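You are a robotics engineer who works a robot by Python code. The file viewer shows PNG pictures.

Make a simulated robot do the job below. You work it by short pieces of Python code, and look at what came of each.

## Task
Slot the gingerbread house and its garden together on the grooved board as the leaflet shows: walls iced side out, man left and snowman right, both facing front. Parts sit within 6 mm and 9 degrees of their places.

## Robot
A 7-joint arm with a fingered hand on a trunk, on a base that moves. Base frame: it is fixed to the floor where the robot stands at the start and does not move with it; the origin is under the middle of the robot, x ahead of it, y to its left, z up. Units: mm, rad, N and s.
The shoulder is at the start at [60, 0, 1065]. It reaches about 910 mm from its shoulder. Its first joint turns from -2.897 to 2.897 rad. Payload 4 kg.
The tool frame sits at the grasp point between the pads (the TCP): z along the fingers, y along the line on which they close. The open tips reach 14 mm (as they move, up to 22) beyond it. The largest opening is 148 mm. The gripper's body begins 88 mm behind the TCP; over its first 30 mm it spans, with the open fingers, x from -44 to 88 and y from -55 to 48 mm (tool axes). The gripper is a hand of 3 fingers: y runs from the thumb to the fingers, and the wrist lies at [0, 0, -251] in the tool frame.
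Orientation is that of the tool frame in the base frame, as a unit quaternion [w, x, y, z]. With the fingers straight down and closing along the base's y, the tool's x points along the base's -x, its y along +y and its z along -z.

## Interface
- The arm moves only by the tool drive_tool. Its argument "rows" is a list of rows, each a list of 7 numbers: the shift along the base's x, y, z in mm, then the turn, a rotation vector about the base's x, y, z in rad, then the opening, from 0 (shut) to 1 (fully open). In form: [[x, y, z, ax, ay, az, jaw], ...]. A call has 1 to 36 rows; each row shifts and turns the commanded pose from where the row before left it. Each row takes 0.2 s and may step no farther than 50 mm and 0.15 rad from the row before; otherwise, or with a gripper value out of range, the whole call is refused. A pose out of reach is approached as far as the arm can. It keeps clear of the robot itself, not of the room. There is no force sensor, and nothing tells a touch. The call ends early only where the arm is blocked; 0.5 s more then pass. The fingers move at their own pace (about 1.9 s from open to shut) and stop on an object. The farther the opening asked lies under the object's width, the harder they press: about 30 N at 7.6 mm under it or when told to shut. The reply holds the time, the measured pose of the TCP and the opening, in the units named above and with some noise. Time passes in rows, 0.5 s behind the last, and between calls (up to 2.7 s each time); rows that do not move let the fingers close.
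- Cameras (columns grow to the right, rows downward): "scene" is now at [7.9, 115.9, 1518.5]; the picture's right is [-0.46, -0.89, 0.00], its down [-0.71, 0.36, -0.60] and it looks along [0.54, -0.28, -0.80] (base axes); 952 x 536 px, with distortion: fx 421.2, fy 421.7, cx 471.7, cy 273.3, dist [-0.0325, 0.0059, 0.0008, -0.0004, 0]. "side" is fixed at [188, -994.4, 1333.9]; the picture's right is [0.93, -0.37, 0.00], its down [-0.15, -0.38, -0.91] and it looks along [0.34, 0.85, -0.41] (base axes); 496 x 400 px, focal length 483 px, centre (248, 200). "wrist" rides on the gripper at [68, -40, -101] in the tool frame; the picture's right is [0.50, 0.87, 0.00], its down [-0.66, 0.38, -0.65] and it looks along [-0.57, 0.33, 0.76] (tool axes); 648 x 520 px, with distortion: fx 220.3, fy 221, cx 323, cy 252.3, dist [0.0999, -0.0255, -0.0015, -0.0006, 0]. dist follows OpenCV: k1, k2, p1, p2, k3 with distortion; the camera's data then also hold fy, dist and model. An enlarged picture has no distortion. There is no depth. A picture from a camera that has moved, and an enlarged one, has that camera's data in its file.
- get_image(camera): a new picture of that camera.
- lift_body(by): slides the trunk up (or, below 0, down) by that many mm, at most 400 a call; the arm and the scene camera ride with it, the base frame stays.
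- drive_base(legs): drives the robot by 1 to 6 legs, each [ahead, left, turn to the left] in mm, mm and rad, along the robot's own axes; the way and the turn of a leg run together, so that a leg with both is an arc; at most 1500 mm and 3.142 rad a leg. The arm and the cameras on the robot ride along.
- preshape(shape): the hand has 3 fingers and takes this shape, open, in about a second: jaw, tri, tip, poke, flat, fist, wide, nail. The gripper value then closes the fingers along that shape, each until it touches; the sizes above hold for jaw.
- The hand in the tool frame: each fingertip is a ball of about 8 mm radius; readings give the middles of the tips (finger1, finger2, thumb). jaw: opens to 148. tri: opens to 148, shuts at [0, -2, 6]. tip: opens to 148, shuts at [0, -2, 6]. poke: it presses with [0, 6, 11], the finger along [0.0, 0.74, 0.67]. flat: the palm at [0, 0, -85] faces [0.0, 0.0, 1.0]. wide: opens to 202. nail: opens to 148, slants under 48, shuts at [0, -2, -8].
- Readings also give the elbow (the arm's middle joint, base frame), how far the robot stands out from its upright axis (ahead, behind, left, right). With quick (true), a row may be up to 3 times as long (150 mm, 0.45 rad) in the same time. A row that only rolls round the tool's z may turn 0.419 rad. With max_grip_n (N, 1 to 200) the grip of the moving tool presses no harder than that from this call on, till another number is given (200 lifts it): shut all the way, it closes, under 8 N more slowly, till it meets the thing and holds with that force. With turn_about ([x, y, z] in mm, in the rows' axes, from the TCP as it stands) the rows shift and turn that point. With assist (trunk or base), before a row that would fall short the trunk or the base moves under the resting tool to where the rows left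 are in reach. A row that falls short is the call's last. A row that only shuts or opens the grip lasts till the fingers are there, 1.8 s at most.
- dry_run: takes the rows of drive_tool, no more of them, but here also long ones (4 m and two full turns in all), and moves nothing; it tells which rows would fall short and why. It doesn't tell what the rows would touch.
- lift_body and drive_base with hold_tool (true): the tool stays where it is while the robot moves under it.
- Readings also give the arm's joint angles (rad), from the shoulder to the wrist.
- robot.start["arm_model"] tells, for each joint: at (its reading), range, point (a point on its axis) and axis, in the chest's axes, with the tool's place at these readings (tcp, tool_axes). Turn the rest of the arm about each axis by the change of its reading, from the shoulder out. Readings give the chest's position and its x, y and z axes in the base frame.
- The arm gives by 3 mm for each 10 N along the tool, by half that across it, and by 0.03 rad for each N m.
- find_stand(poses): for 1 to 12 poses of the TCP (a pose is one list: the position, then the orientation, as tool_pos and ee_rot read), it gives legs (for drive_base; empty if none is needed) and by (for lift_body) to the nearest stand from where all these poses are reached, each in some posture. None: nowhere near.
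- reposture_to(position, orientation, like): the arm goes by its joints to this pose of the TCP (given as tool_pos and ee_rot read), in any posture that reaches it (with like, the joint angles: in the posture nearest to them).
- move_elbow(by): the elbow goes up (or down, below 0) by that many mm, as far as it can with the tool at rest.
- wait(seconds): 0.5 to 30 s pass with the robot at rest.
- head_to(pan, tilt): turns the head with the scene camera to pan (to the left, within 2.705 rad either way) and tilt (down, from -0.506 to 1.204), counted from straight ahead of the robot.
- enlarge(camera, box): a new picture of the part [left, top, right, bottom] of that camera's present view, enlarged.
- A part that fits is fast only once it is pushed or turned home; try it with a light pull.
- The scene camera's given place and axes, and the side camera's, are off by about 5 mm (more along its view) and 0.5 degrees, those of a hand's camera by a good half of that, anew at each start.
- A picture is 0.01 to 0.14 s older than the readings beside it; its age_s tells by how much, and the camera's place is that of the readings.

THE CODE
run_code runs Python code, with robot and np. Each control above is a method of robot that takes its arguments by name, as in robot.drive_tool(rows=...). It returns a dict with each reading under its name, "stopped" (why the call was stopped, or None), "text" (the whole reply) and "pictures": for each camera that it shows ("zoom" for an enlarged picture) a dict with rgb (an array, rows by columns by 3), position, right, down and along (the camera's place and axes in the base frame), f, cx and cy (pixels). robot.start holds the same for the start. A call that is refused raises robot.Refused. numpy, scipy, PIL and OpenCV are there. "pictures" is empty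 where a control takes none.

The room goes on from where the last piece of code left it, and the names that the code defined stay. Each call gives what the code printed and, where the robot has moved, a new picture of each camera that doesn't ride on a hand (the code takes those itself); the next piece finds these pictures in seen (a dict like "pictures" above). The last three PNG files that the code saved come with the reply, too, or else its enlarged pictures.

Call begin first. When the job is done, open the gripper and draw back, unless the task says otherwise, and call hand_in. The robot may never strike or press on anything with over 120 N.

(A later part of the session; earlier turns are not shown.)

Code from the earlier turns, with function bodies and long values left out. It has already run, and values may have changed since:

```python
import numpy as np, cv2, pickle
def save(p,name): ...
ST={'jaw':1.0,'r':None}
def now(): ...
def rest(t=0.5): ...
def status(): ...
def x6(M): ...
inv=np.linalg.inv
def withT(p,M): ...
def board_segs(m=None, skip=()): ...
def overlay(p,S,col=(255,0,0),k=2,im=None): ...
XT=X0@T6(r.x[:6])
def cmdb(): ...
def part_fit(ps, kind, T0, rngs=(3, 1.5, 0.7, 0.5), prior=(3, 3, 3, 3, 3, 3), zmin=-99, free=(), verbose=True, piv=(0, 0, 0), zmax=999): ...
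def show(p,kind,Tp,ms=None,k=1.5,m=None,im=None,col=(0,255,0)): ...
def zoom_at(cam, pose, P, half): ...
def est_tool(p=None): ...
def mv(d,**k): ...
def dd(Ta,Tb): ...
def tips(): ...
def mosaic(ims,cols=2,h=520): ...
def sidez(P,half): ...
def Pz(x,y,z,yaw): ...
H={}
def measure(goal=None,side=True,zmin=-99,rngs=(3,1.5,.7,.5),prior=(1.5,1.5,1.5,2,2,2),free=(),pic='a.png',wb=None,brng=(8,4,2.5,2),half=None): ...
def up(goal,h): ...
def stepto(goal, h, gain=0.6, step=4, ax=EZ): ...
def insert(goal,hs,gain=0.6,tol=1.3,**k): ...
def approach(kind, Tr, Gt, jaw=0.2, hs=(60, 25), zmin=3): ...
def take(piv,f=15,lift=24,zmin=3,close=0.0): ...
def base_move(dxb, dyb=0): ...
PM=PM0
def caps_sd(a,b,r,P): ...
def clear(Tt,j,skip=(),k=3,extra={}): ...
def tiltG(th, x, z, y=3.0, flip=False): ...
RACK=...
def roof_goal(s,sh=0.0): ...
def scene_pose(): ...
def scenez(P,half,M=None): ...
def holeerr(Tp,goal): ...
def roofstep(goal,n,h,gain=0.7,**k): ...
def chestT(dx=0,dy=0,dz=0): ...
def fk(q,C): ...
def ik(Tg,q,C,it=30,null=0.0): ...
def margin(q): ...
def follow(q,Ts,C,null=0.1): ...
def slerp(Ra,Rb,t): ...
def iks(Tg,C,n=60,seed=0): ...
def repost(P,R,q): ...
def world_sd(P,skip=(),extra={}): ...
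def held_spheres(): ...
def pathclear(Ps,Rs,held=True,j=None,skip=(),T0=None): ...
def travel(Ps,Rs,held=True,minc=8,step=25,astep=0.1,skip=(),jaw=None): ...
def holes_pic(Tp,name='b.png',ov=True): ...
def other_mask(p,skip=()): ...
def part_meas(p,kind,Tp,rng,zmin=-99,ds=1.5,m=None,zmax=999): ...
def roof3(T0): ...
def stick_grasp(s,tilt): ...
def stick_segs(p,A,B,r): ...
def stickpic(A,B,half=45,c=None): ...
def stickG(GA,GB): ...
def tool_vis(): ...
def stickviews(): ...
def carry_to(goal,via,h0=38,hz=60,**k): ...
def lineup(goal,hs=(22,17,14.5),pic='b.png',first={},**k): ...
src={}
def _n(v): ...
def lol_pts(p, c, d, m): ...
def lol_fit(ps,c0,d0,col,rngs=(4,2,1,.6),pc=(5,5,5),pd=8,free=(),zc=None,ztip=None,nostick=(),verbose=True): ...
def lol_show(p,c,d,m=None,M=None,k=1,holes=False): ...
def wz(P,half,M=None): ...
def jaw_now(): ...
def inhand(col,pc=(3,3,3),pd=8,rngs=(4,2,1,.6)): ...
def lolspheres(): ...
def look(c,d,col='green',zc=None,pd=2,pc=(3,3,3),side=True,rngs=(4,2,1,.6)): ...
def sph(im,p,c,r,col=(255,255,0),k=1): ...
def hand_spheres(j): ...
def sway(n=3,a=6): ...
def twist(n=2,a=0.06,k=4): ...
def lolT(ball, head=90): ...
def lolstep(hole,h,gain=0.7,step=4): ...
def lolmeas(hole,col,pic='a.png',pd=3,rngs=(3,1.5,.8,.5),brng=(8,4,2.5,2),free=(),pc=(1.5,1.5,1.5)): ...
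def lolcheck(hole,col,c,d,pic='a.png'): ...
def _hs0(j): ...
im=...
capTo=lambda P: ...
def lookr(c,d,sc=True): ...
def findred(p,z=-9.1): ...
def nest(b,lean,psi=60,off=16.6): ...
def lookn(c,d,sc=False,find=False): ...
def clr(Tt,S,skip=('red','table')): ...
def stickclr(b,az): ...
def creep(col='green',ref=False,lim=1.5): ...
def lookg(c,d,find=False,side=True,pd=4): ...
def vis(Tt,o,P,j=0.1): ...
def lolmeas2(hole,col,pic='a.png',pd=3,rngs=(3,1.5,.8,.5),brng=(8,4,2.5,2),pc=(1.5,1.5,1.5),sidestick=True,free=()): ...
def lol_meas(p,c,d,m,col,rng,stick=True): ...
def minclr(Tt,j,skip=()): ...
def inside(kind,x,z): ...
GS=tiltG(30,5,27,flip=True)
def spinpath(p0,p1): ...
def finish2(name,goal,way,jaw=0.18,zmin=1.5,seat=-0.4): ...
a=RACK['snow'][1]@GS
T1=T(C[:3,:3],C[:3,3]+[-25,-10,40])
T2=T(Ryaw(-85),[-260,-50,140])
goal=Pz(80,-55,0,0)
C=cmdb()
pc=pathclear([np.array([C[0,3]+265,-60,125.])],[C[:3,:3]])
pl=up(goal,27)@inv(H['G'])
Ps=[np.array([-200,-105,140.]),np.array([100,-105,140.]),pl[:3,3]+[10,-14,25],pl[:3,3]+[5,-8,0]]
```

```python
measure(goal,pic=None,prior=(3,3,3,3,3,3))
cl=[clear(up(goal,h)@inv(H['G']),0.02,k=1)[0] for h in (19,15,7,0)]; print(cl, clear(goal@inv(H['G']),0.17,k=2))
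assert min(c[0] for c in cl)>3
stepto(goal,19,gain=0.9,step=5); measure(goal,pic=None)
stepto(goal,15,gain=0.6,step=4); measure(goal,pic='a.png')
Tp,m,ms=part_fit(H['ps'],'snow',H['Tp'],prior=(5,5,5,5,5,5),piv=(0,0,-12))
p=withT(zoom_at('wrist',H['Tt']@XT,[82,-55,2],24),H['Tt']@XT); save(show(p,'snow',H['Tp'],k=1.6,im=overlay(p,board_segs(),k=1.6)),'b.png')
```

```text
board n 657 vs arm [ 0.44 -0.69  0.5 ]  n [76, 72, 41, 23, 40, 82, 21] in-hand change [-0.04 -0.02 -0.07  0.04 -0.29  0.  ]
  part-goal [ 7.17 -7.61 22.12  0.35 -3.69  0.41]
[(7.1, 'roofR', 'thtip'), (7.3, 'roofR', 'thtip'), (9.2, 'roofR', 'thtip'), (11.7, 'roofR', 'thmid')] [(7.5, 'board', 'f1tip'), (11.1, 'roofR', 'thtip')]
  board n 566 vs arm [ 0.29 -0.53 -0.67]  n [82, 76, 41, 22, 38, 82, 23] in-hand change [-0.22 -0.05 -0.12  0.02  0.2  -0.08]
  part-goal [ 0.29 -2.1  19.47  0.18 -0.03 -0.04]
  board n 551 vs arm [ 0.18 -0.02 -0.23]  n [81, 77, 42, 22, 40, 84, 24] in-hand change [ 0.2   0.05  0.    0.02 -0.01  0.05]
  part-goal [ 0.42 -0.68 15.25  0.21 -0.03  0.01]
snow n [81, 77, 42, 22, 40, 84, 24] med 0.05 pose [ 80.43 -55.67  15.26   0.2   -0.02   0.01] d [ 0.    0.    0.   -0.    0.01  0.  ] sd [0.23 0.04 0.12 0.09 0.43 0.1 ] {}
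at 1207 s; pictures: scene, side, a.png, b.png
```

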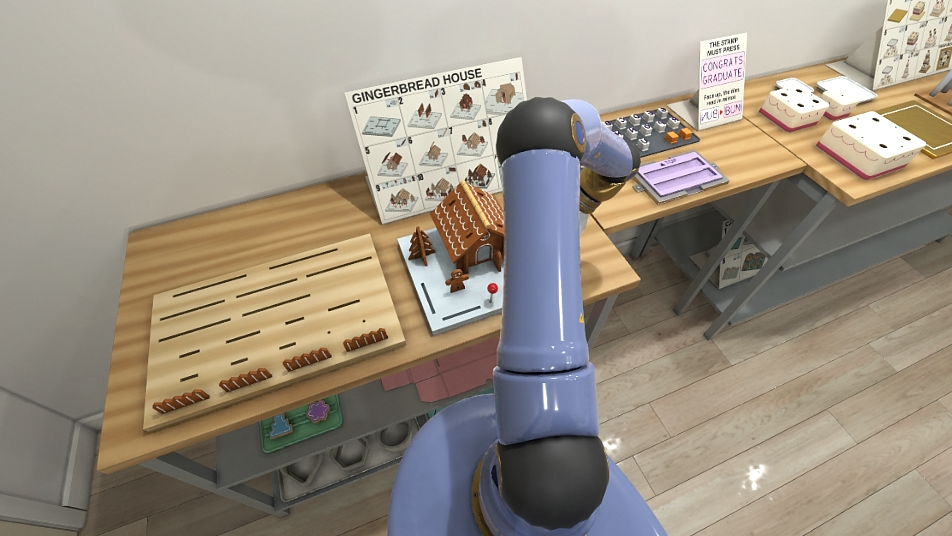

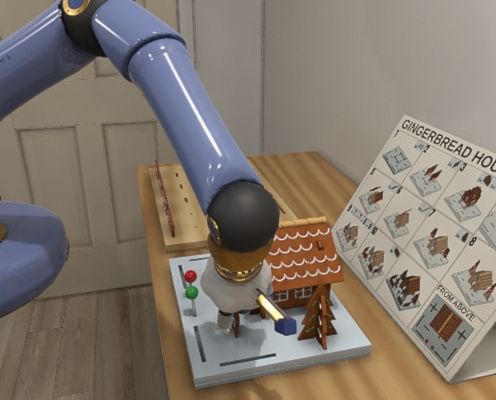

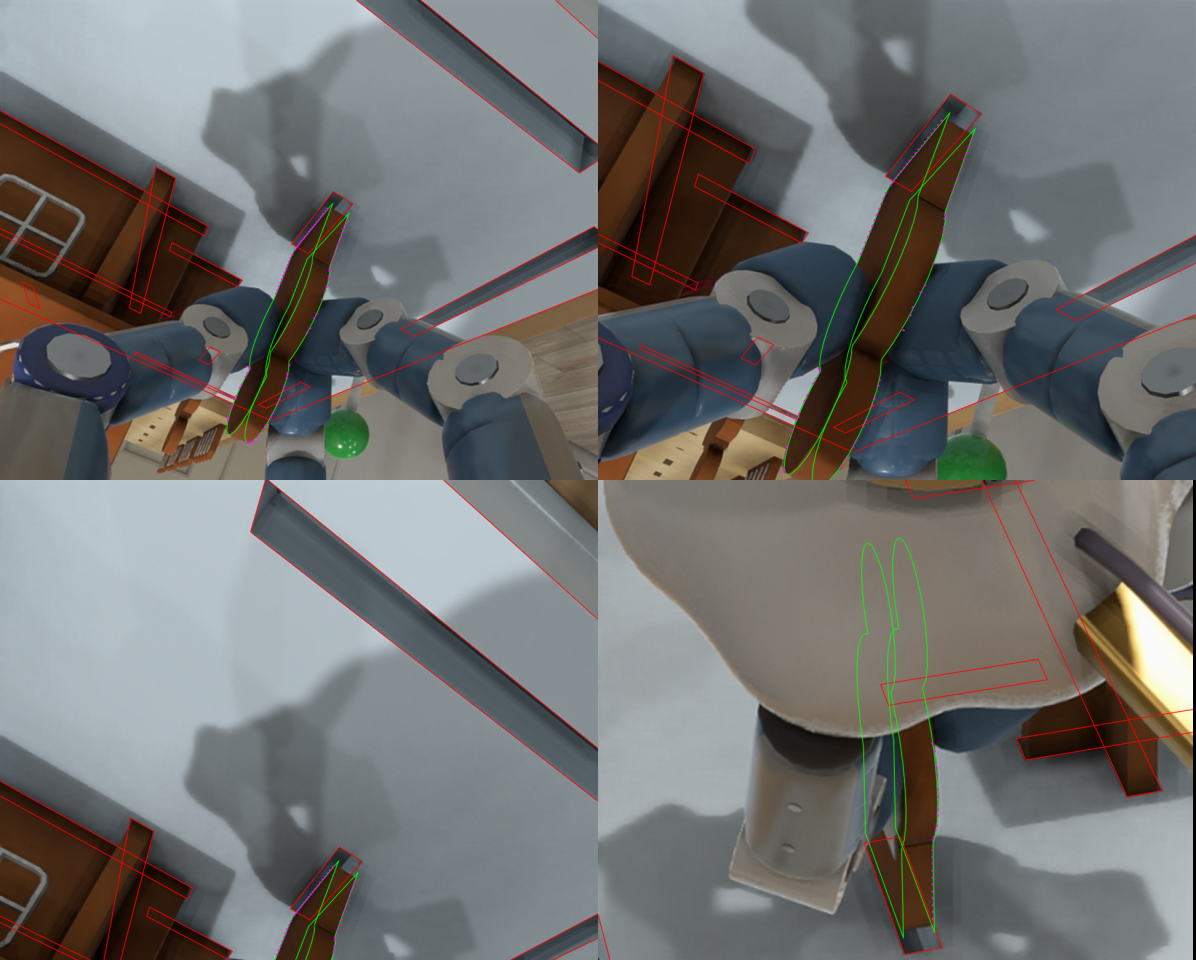

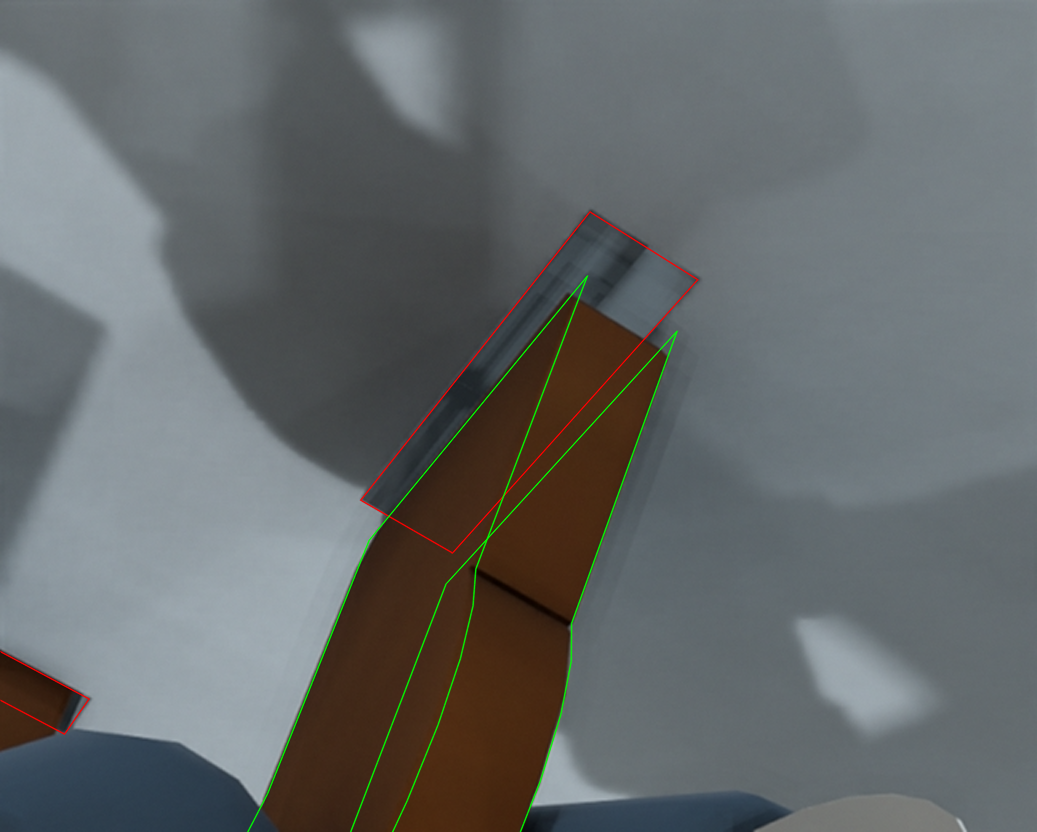

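```python
status()
ok=insert(goal,(10.5,6,1.5),gain=0.5)
print(ok)
```

```text
pos [383.3, -447.3, 907.9] q [0.227, -0.625, 0.729, 0.163] w 11.2 tips [[5.8, 5.0, 3.7], [-5.7, 5.2, 2.9], [-0.8, -11.6, 5.0]] 
  J [0.398, 0.963, -0.649, 1.529, 0.956, 1.407, 1.873] elbow [259.7, -325.3, 1302.1] chest [-59.2, -184.5, 1132.3] base [-61.1, -182.9, -0.021] t 1206.5
  board n 526 vs arm [ 1.47 -0.21 -0.49]  n [64, 57, 20, 13, 22, 64, 22] in-hand change [-0.55  0.15  0.34  0.2   1.35 -0.05]
  part-goal [-1.2  -0.29 10.93 -0.05  1.52 -0.04]
CHECK at 10.5
False
at 1208 s; pictures: scene, side, a.png
```

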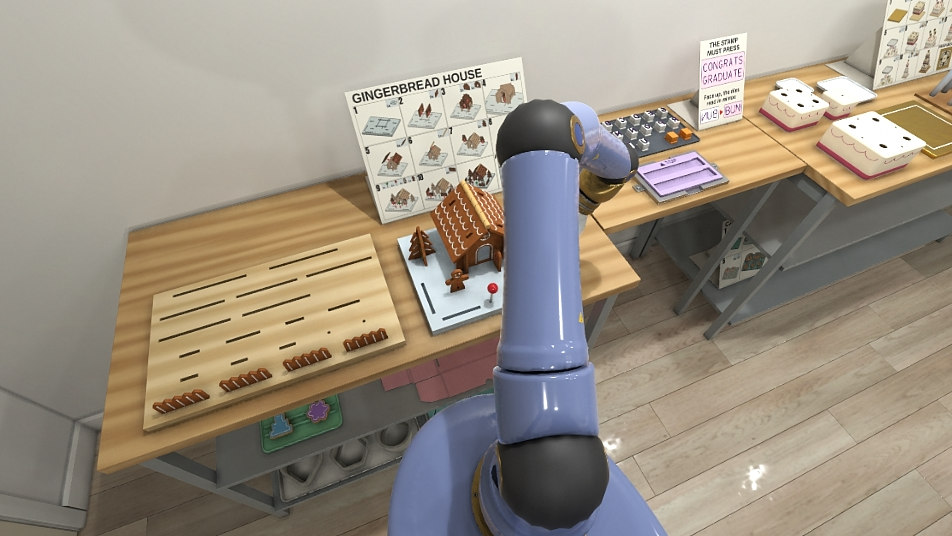

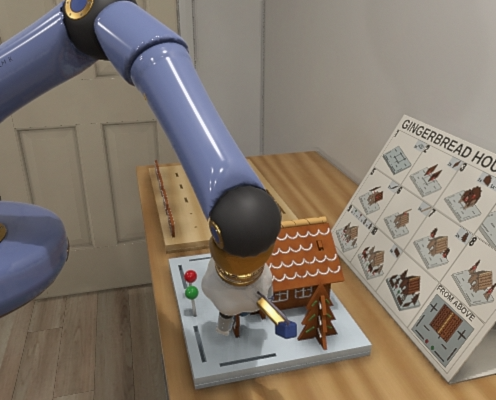

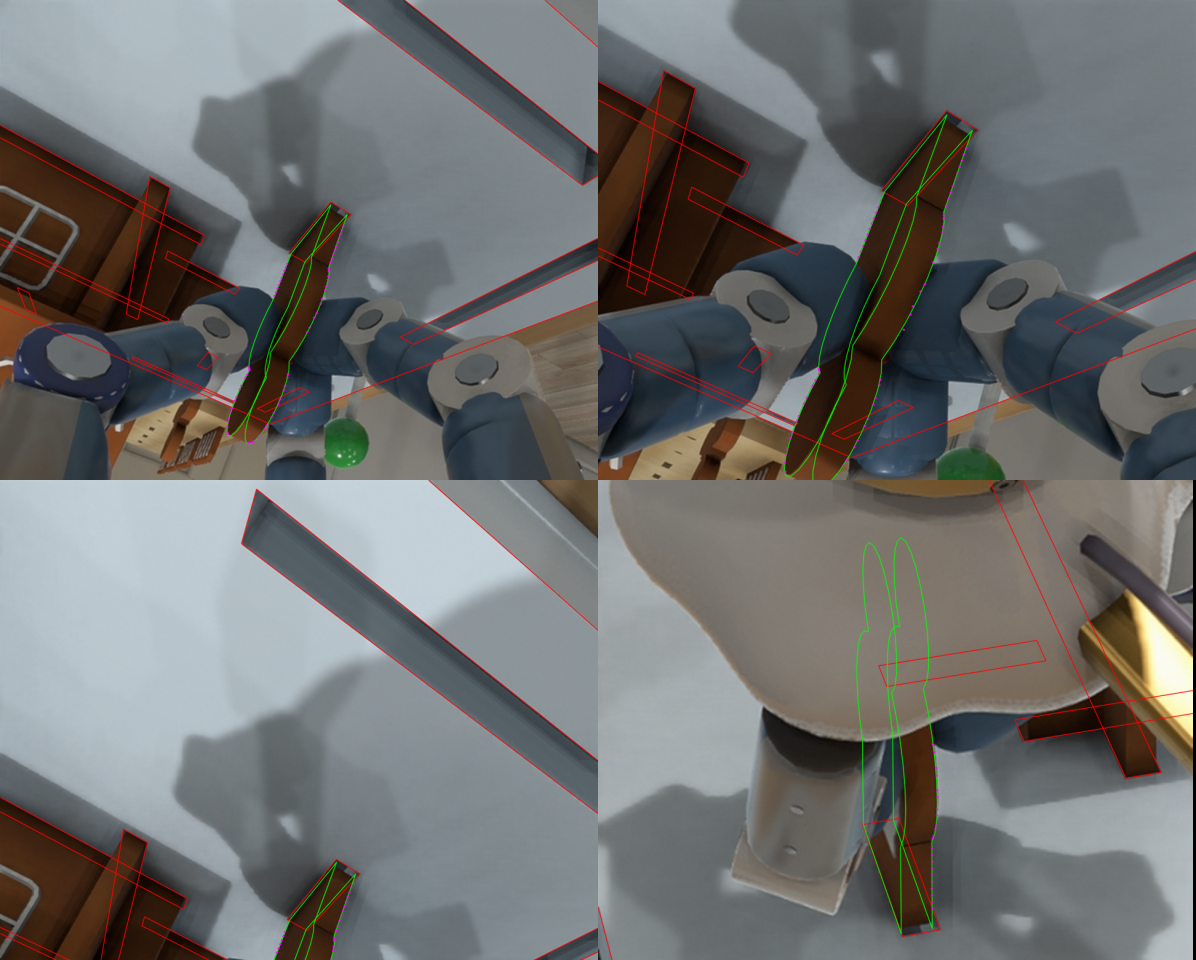

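```python
import inspect
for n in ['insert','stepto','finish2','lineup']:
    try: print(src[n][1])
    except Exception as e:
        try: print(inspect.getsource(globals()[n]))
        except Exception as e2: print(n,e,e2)
r=measure(goal)
```

```text
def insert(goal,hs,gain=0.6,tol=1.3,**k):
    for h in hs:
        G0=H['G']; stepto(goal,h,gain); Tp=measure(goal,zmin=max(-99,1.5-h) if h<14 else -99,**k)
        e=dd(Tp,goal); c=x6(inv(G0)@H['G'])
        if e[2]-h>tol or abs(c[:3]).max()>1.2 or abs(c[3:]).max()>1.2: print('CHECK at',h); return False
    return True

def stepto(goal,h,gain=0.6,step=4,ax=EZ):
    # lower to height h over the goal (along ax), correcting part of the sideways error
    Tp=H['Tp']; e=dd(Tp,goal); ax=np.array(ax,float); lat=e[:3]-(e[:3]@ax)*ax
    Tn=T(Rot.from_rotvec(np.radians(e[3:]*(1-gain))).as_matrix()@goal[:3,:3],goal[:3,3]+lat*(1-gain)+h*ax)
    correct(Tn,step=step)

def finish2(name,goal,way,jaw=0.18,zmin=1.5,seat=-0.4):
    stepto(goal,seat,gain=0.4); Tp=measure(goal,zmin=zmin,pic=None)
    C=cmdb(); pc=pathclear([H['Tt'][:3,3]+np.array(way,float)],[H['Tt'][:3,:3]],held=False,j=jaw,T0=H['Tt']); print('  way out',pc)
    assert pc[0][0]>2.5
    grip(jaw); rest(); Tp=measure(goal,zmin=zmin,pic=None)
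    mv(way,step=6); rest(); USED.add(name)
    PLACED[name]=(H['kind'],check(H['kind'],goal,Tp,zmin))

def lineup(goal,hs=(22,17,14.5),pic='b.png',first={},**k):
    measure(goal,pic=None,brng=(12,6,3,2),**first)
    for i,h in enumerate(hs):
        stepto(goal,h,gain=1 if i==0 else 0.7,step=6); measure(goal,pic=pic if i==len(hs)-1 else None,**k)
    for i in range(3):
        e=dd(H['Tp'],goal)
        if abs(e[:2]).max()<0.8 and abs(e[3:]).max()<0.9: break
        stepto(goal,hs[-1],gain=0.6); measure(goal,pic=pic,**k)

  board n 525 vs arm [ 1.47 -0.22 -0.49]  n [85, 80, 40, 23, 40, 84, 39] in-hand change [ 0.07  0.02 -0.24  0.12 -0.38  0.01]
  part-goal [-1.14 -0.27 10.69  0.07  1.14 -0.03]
at 1208 s; pictures: a.png
```

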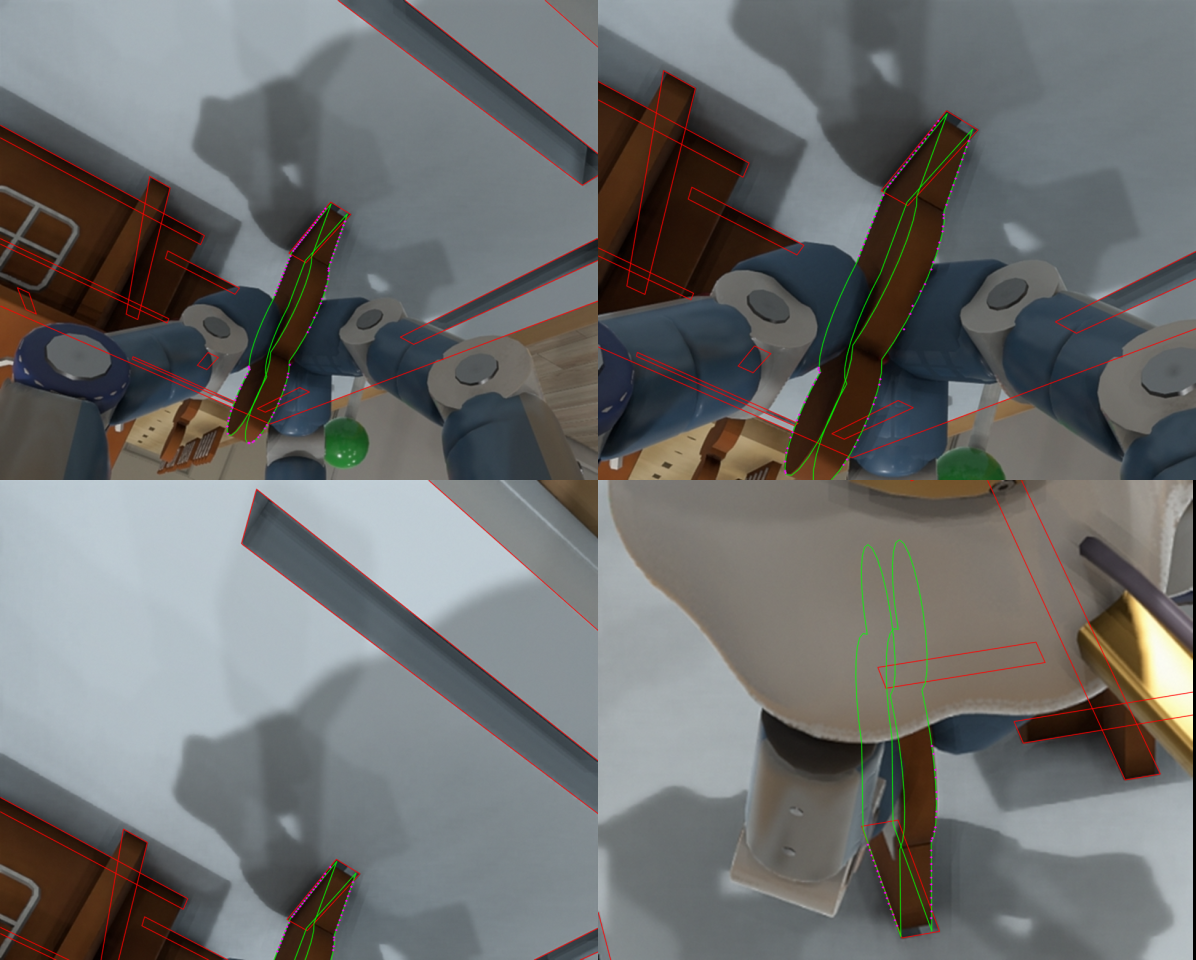

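```python
ok=insert(goal,(8,4.5,1.5),gain=0.6)
print(ok)
```

```text
board n 542 vs arm [ 0.17  0.25 -1.05]  n [62, 57, 17, 12, 22, 63, 21] in-hand change [-0.67 -0.39  0.66 -0.88  1.78  0.08]
  part-goal [-0.48  0.08 10.14 -0.97  2.48  0.05]
CHECK at 8
False
at 1209 s; pictures: scene, side, a.png
```

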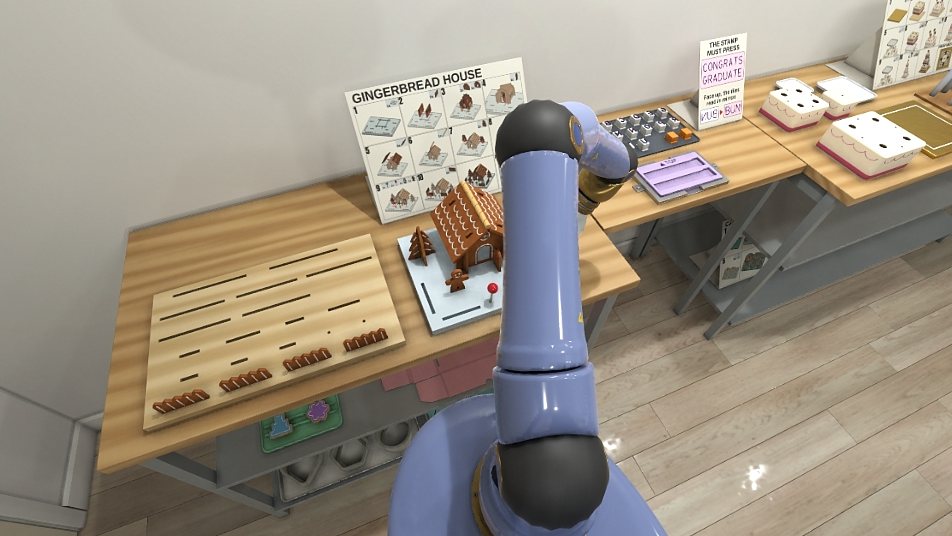

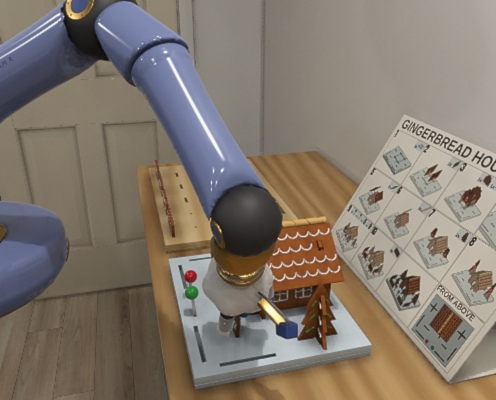

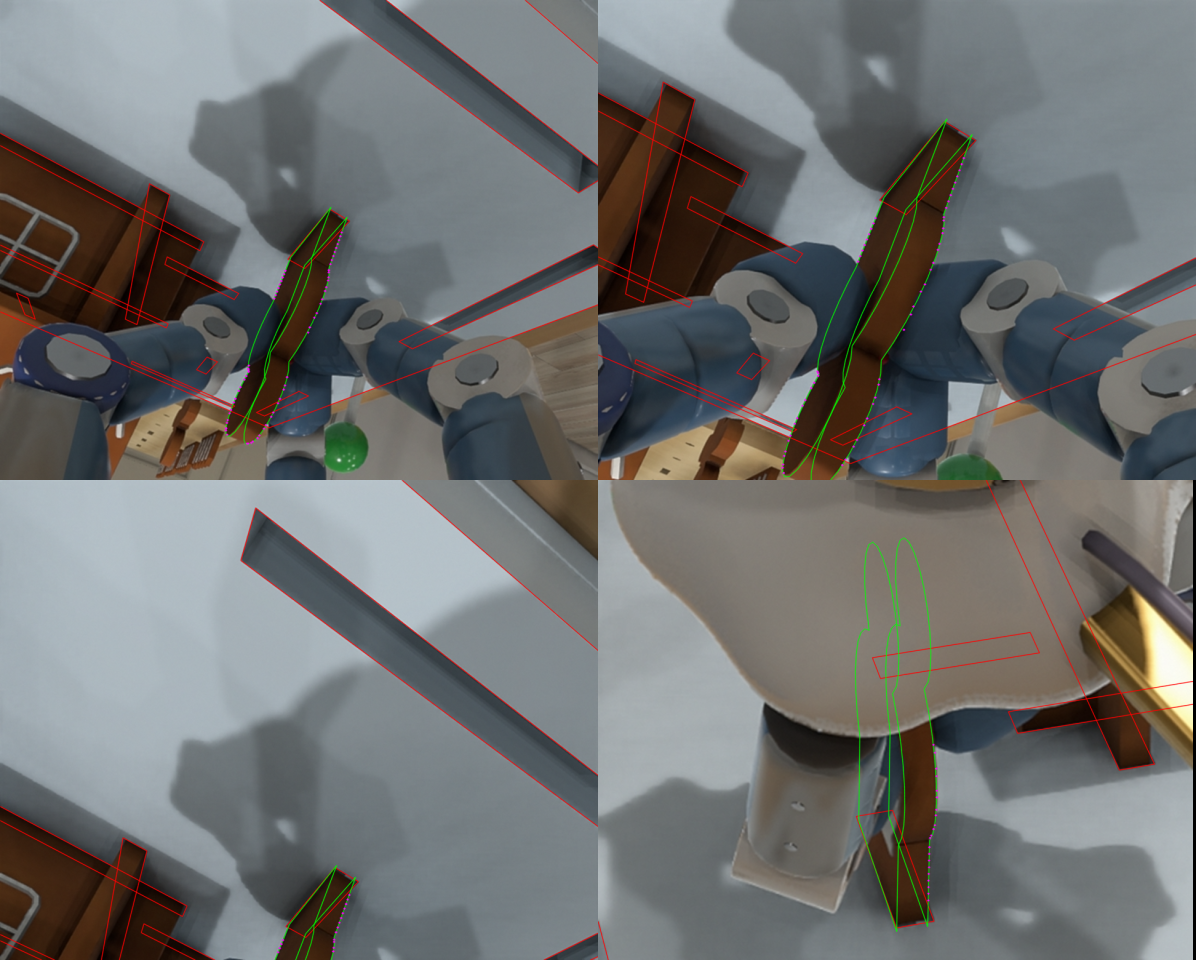

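```python
print(H['kind'], PM[H['kind']])
from PIL import Image
p1=wz([80,-55,2],22); p2=sidez([88,-55,4],20)
print(type(p1), p1.keys() if isinstance(p1,dict) else '')
def br(a,g=0.6): return (255*(a/255.)**g).astype(np.uint8)
im=mosaic([Image.fromarray(br(p1['rgb'])),Image.fromarray(br(p2['rgb']))],cols=2,h=760)
im.save('a.png') if hasattr(im,'save') else Image.fromarray(im).save('a.png')
```

```text
snow {'t': 5.6, 'w': 14.85, 'd': 12, 'z0': 19, 'r0': 18.9, 'z1': 45.2, 'r1': 12.9}
<class 'dict'> dict_keys(['position', 'right', 'down', 'along', 'f', 'cx', 'cy', 'age_s', 'rgb', 'cam', 'rd'])
Traceback (most recent call last):
  File "code193", line 6, in <module>
    im=mosaic([Image.fromarray(br(p1['rgb'])),Image.fromarray(br(p2['rgb']))],cols=2,h=760)
AttributeError: 'Image' object has no attribute 'shape'. Did you mean: 'save'?
at 1209 s; pictures: 3765_zoom.png, 3766_zoom.png
```

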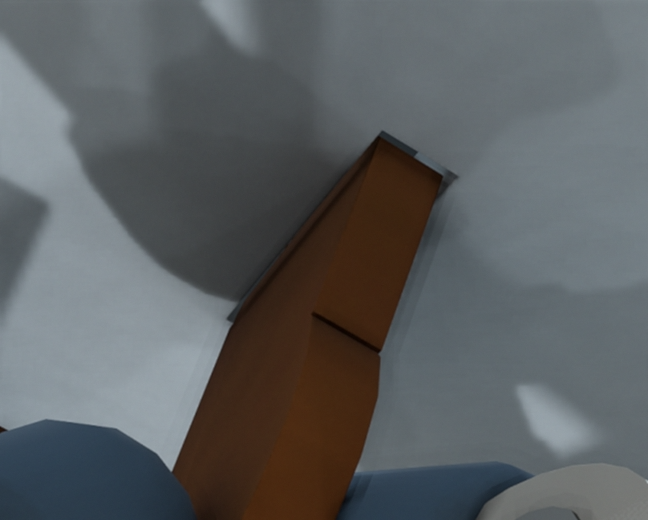

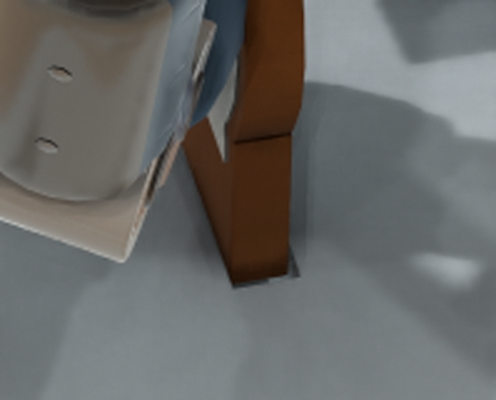

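```python
mv([0,0,3.0]); rest()
Tp=measure(goal,pic=None)
g2=goal.copy(); g2[0,3]+=0.2
stepto(g2,13.0,gain=0.9); Tp=measure(goal)
```

```text
board n 530 vs arm [1.31 0.19 0.2 ]  n [85, 80, 42, 23, 41, 85, 24] in-hand change [ 0.68  0.14 -0.24  0.19 -1.2  -0.11]
  part-goal [-0.8   0.62 11.62 -0.81  1.25 -0.05]
  board n 563 vs arm [ 1.14  0.73 -0.13]  n [82, 77, 41, 21, 41, 81, 23] in-hand change [ 0.3   0.1  -0.32  0.29 -1.1   0.05]
  part-goal [ 0.55 -0.41 12.52  0.3  -1.08 -0.01]
at 1211 s; pictures: scene, side, a.png
```

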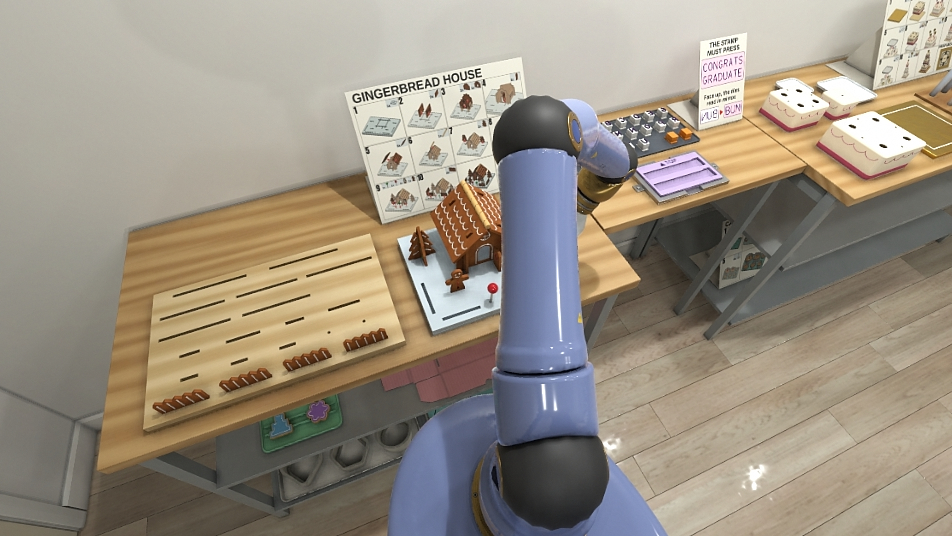

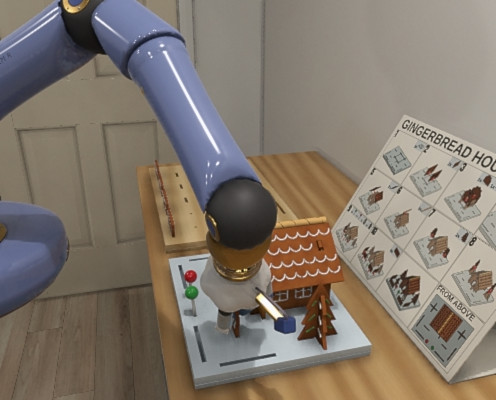

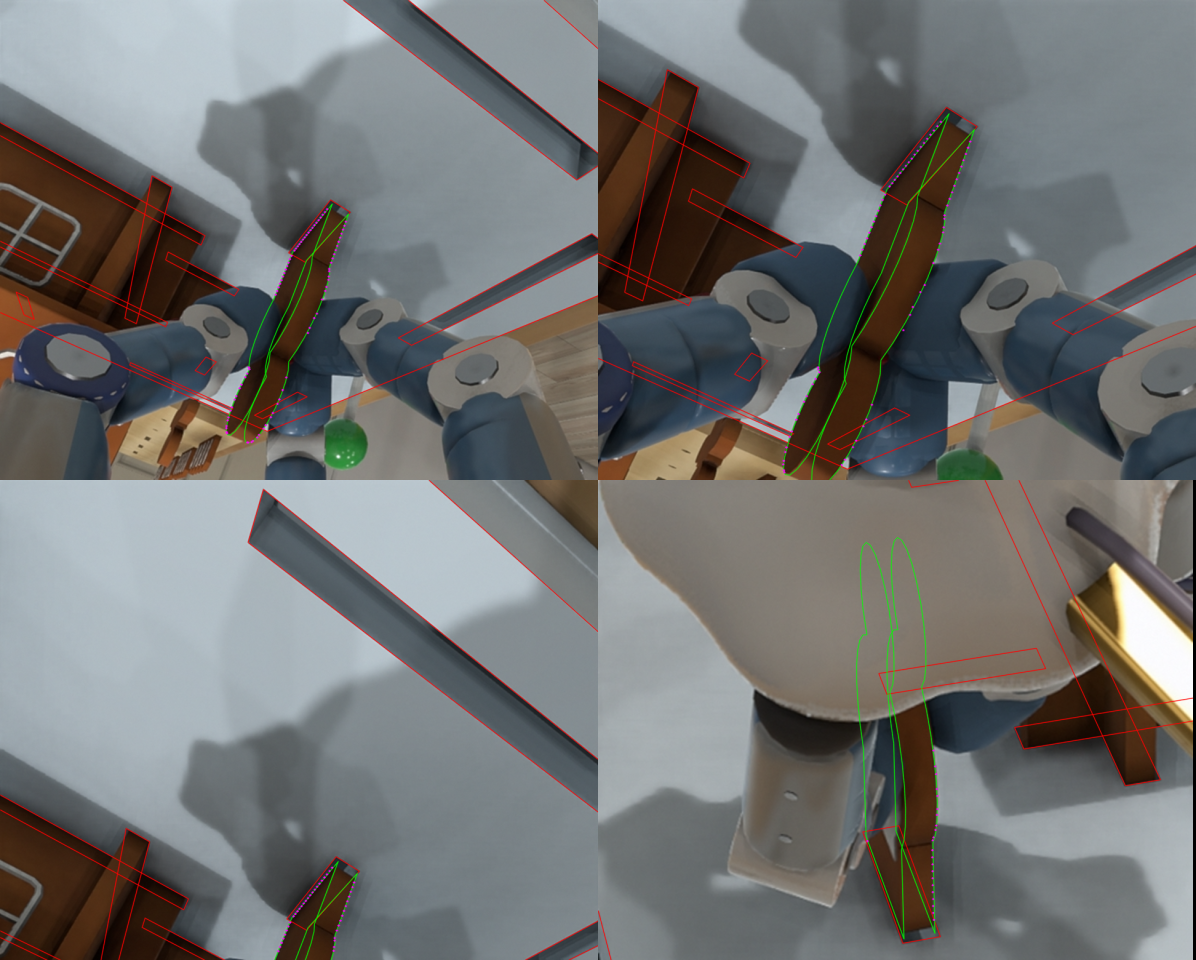

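```python
pa=wz([80,-55,2],22); sa=sidez([88,-55,4],20)
mv([-0.2,0.15,-3.5]); rest()
Tp=measure(goal,pic=None,zmin=-8)
pb=wz([80,-55,2],22); sb=sidez([88,-55,4],20)
im=mosaic([br(pa['rgb']),br(sa['rgb']),br(pb['rgb']),br(sb['rgb'])],cols=2,h=520)
im.save('a.png') if hasattr(im,'save') else Image.fromarray(im).save('a.png')
```

```text
board n 557 vs arm [ 1.11 -1.15 -0.5 ]  n [62, 57, 20, 13, 22, 65, 20] in-hand change [-0.25 -0.02  0.14 -0.06  0.59 -0.09]
  part-goal [ 0.3  -0.3   9.4   0.26 -0.48 -0.11]
at 1212 s; pictures: scene, side, a.png
```

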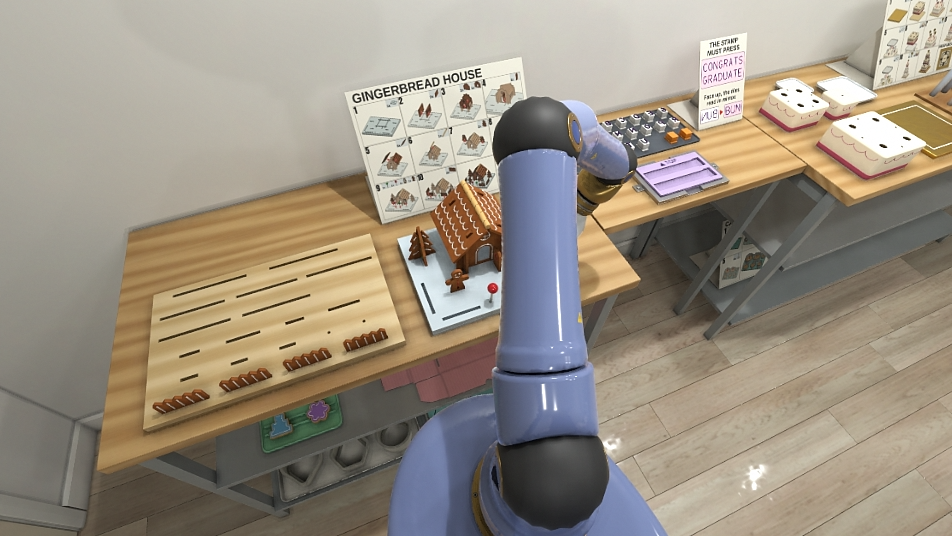

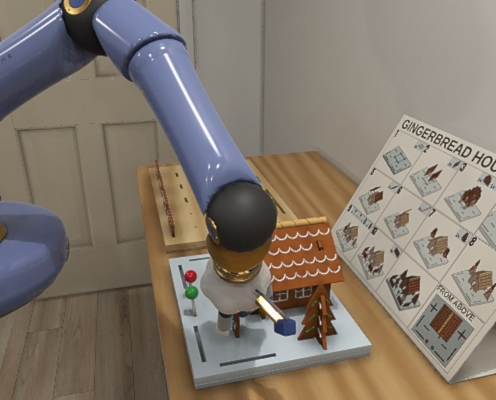

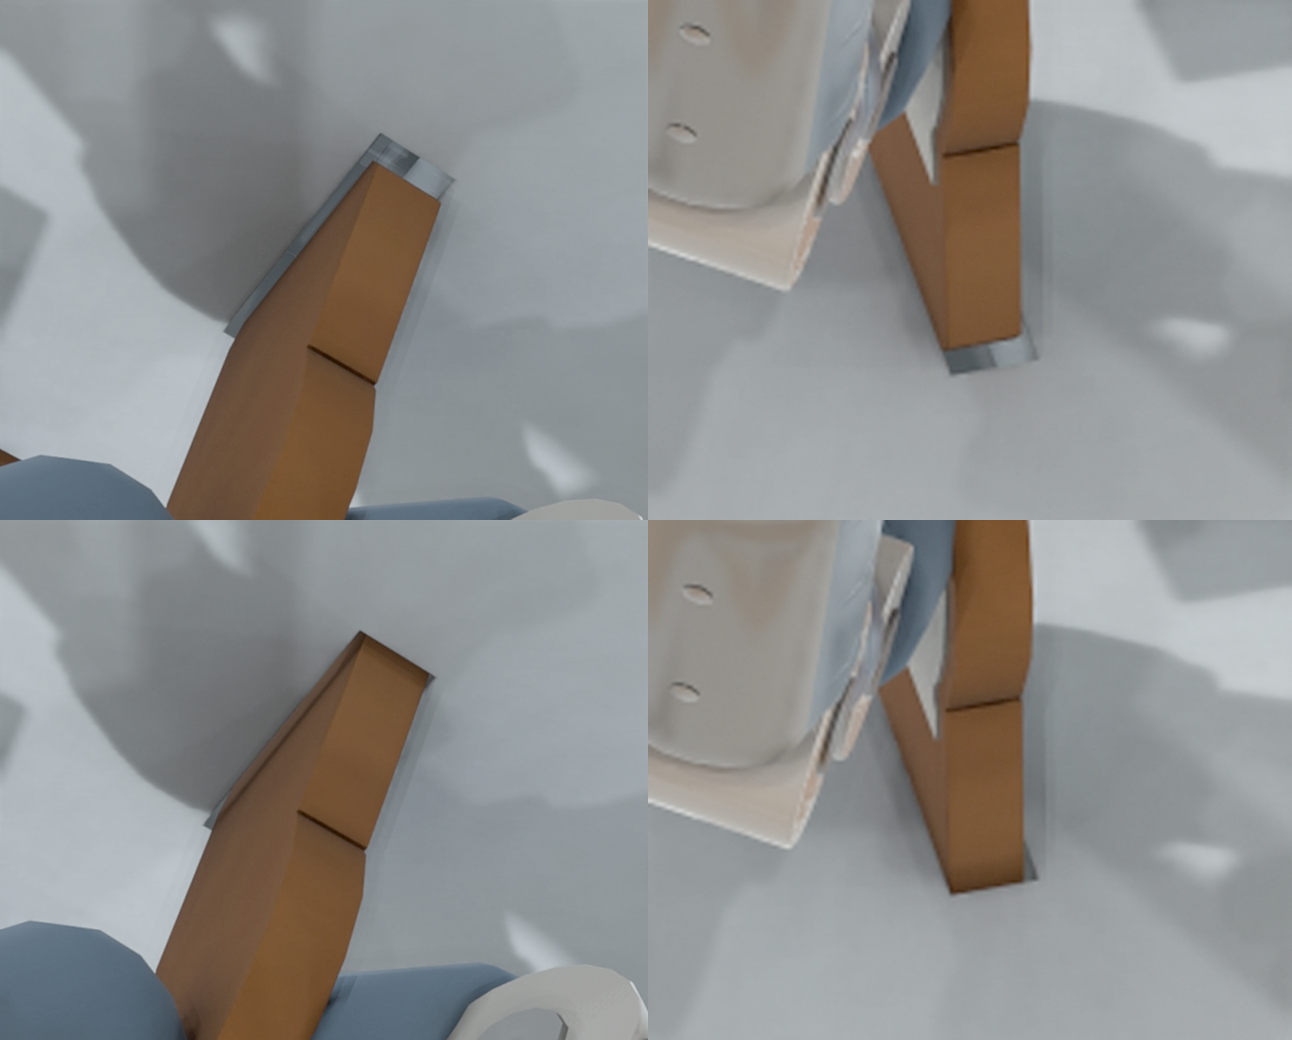

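```python
ok=insert(goal,(6,1.8),gain=0.4)
print(ok)
```

```text
board n 567 vs arm [ 0.76 -0.37 -0.42]  n [56, 51, 14, 11, 19, 57, 19] in-hand change [ 0.1  -0.02  0.02 -0.14  0.25  0.09]
  part-goal [ 0.48 -0.11  5.69  0.11 -0.24 -0.02]
  board n 554 vs arm [-0.45 -0.6  -1.1 ]  n [50, 46, 9, 7, 16, 53, 18] in-hand change [ 0.27 -0.05 -0.07 -0.09 -0.47 -0.02]
  part-goal [-0.31  0.46  1.4  -0.02 -0.72 -0.03]
True
at 1214 s; pictures: scene, side, a.png
```

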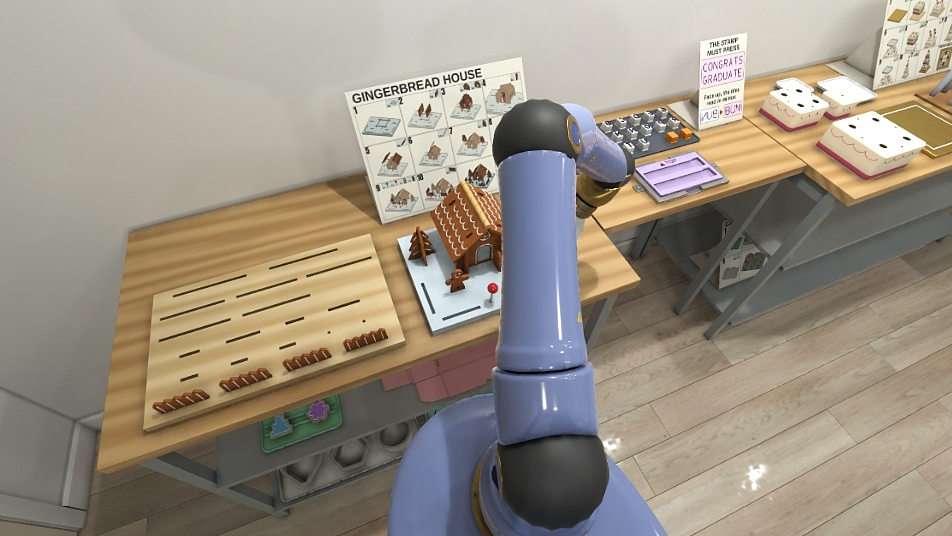

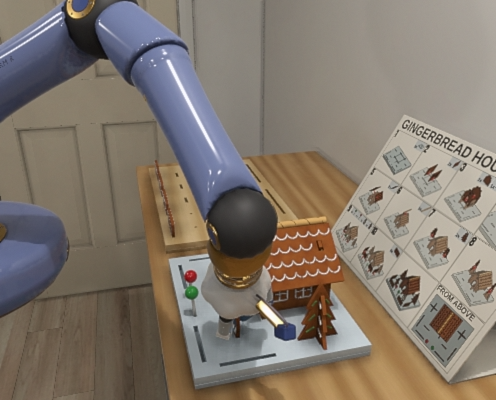

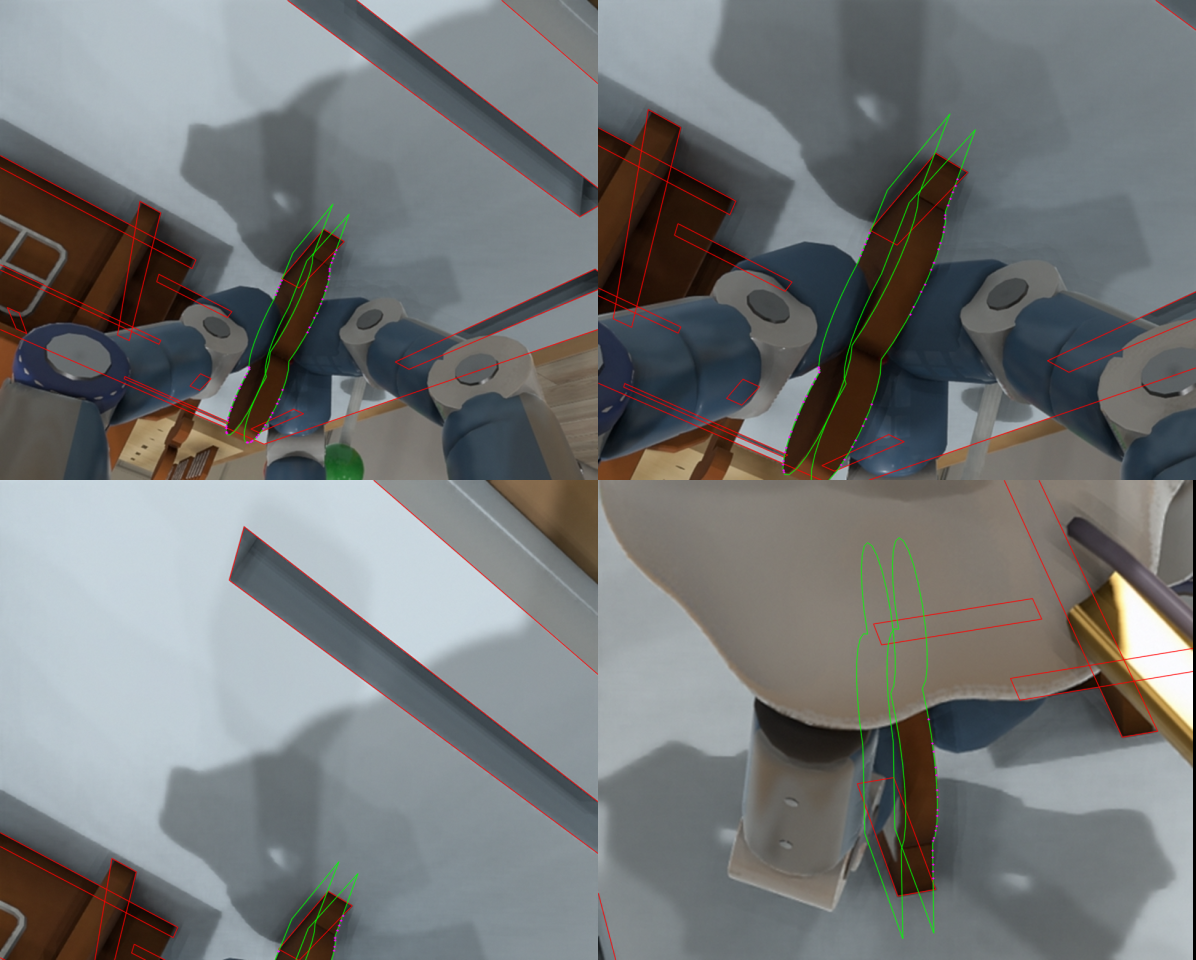

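```python
finish2('figR',goal,[34,0,46])
status()
```

```text
board n 563 vs arm [ 1.15 -0.16 -0.82]  n [51, 41, 7, 6, 15, 52, 16] in-hand change [-0.14 -0.04  0.48 -0.19  0.11 -0.3 ]
  part-goal [-0.15  0.51  1.13  0.09 -0.08 -0.26]
  way out [(11.2, 'roofR', 'thtip', 0.25)]
  board n 560 vs arm [ 0.25 -0.04 -0.09]  n [68, 59, 6, 21, 17, 71, 15] in-hand change [-0.49  0.07  1.31  0.01  0.24  0.1 ]
  part-goal [-0.28  0.38  1.14 -0.02  0.09 -0.24]
  FINAL snow [-0.52  0.28  1.18  0.    0.48 -0.23] n [65, 65, 33, 50, 20, 69, 14]
pos [380.5, -480.4, 939.5] q [0.225, -0.628, 0.729, 0.152] w 26.7 tips [[19.4, 11.1, 6.6], [-18.7, 9.8, 6.4], [0.0, -20.7, 5.9]] 
  J [0.436, 0.953, -0.695, 1.435, 0.934, 1.489, 1.89] elbow [251.2, -333.7, 1304.7] chest [-59.4, -184.5, 1131.0] base [-61.1, -182.9, -0.021] t 1219.5
at 1219 s; pictures: scene, side, c.png
```

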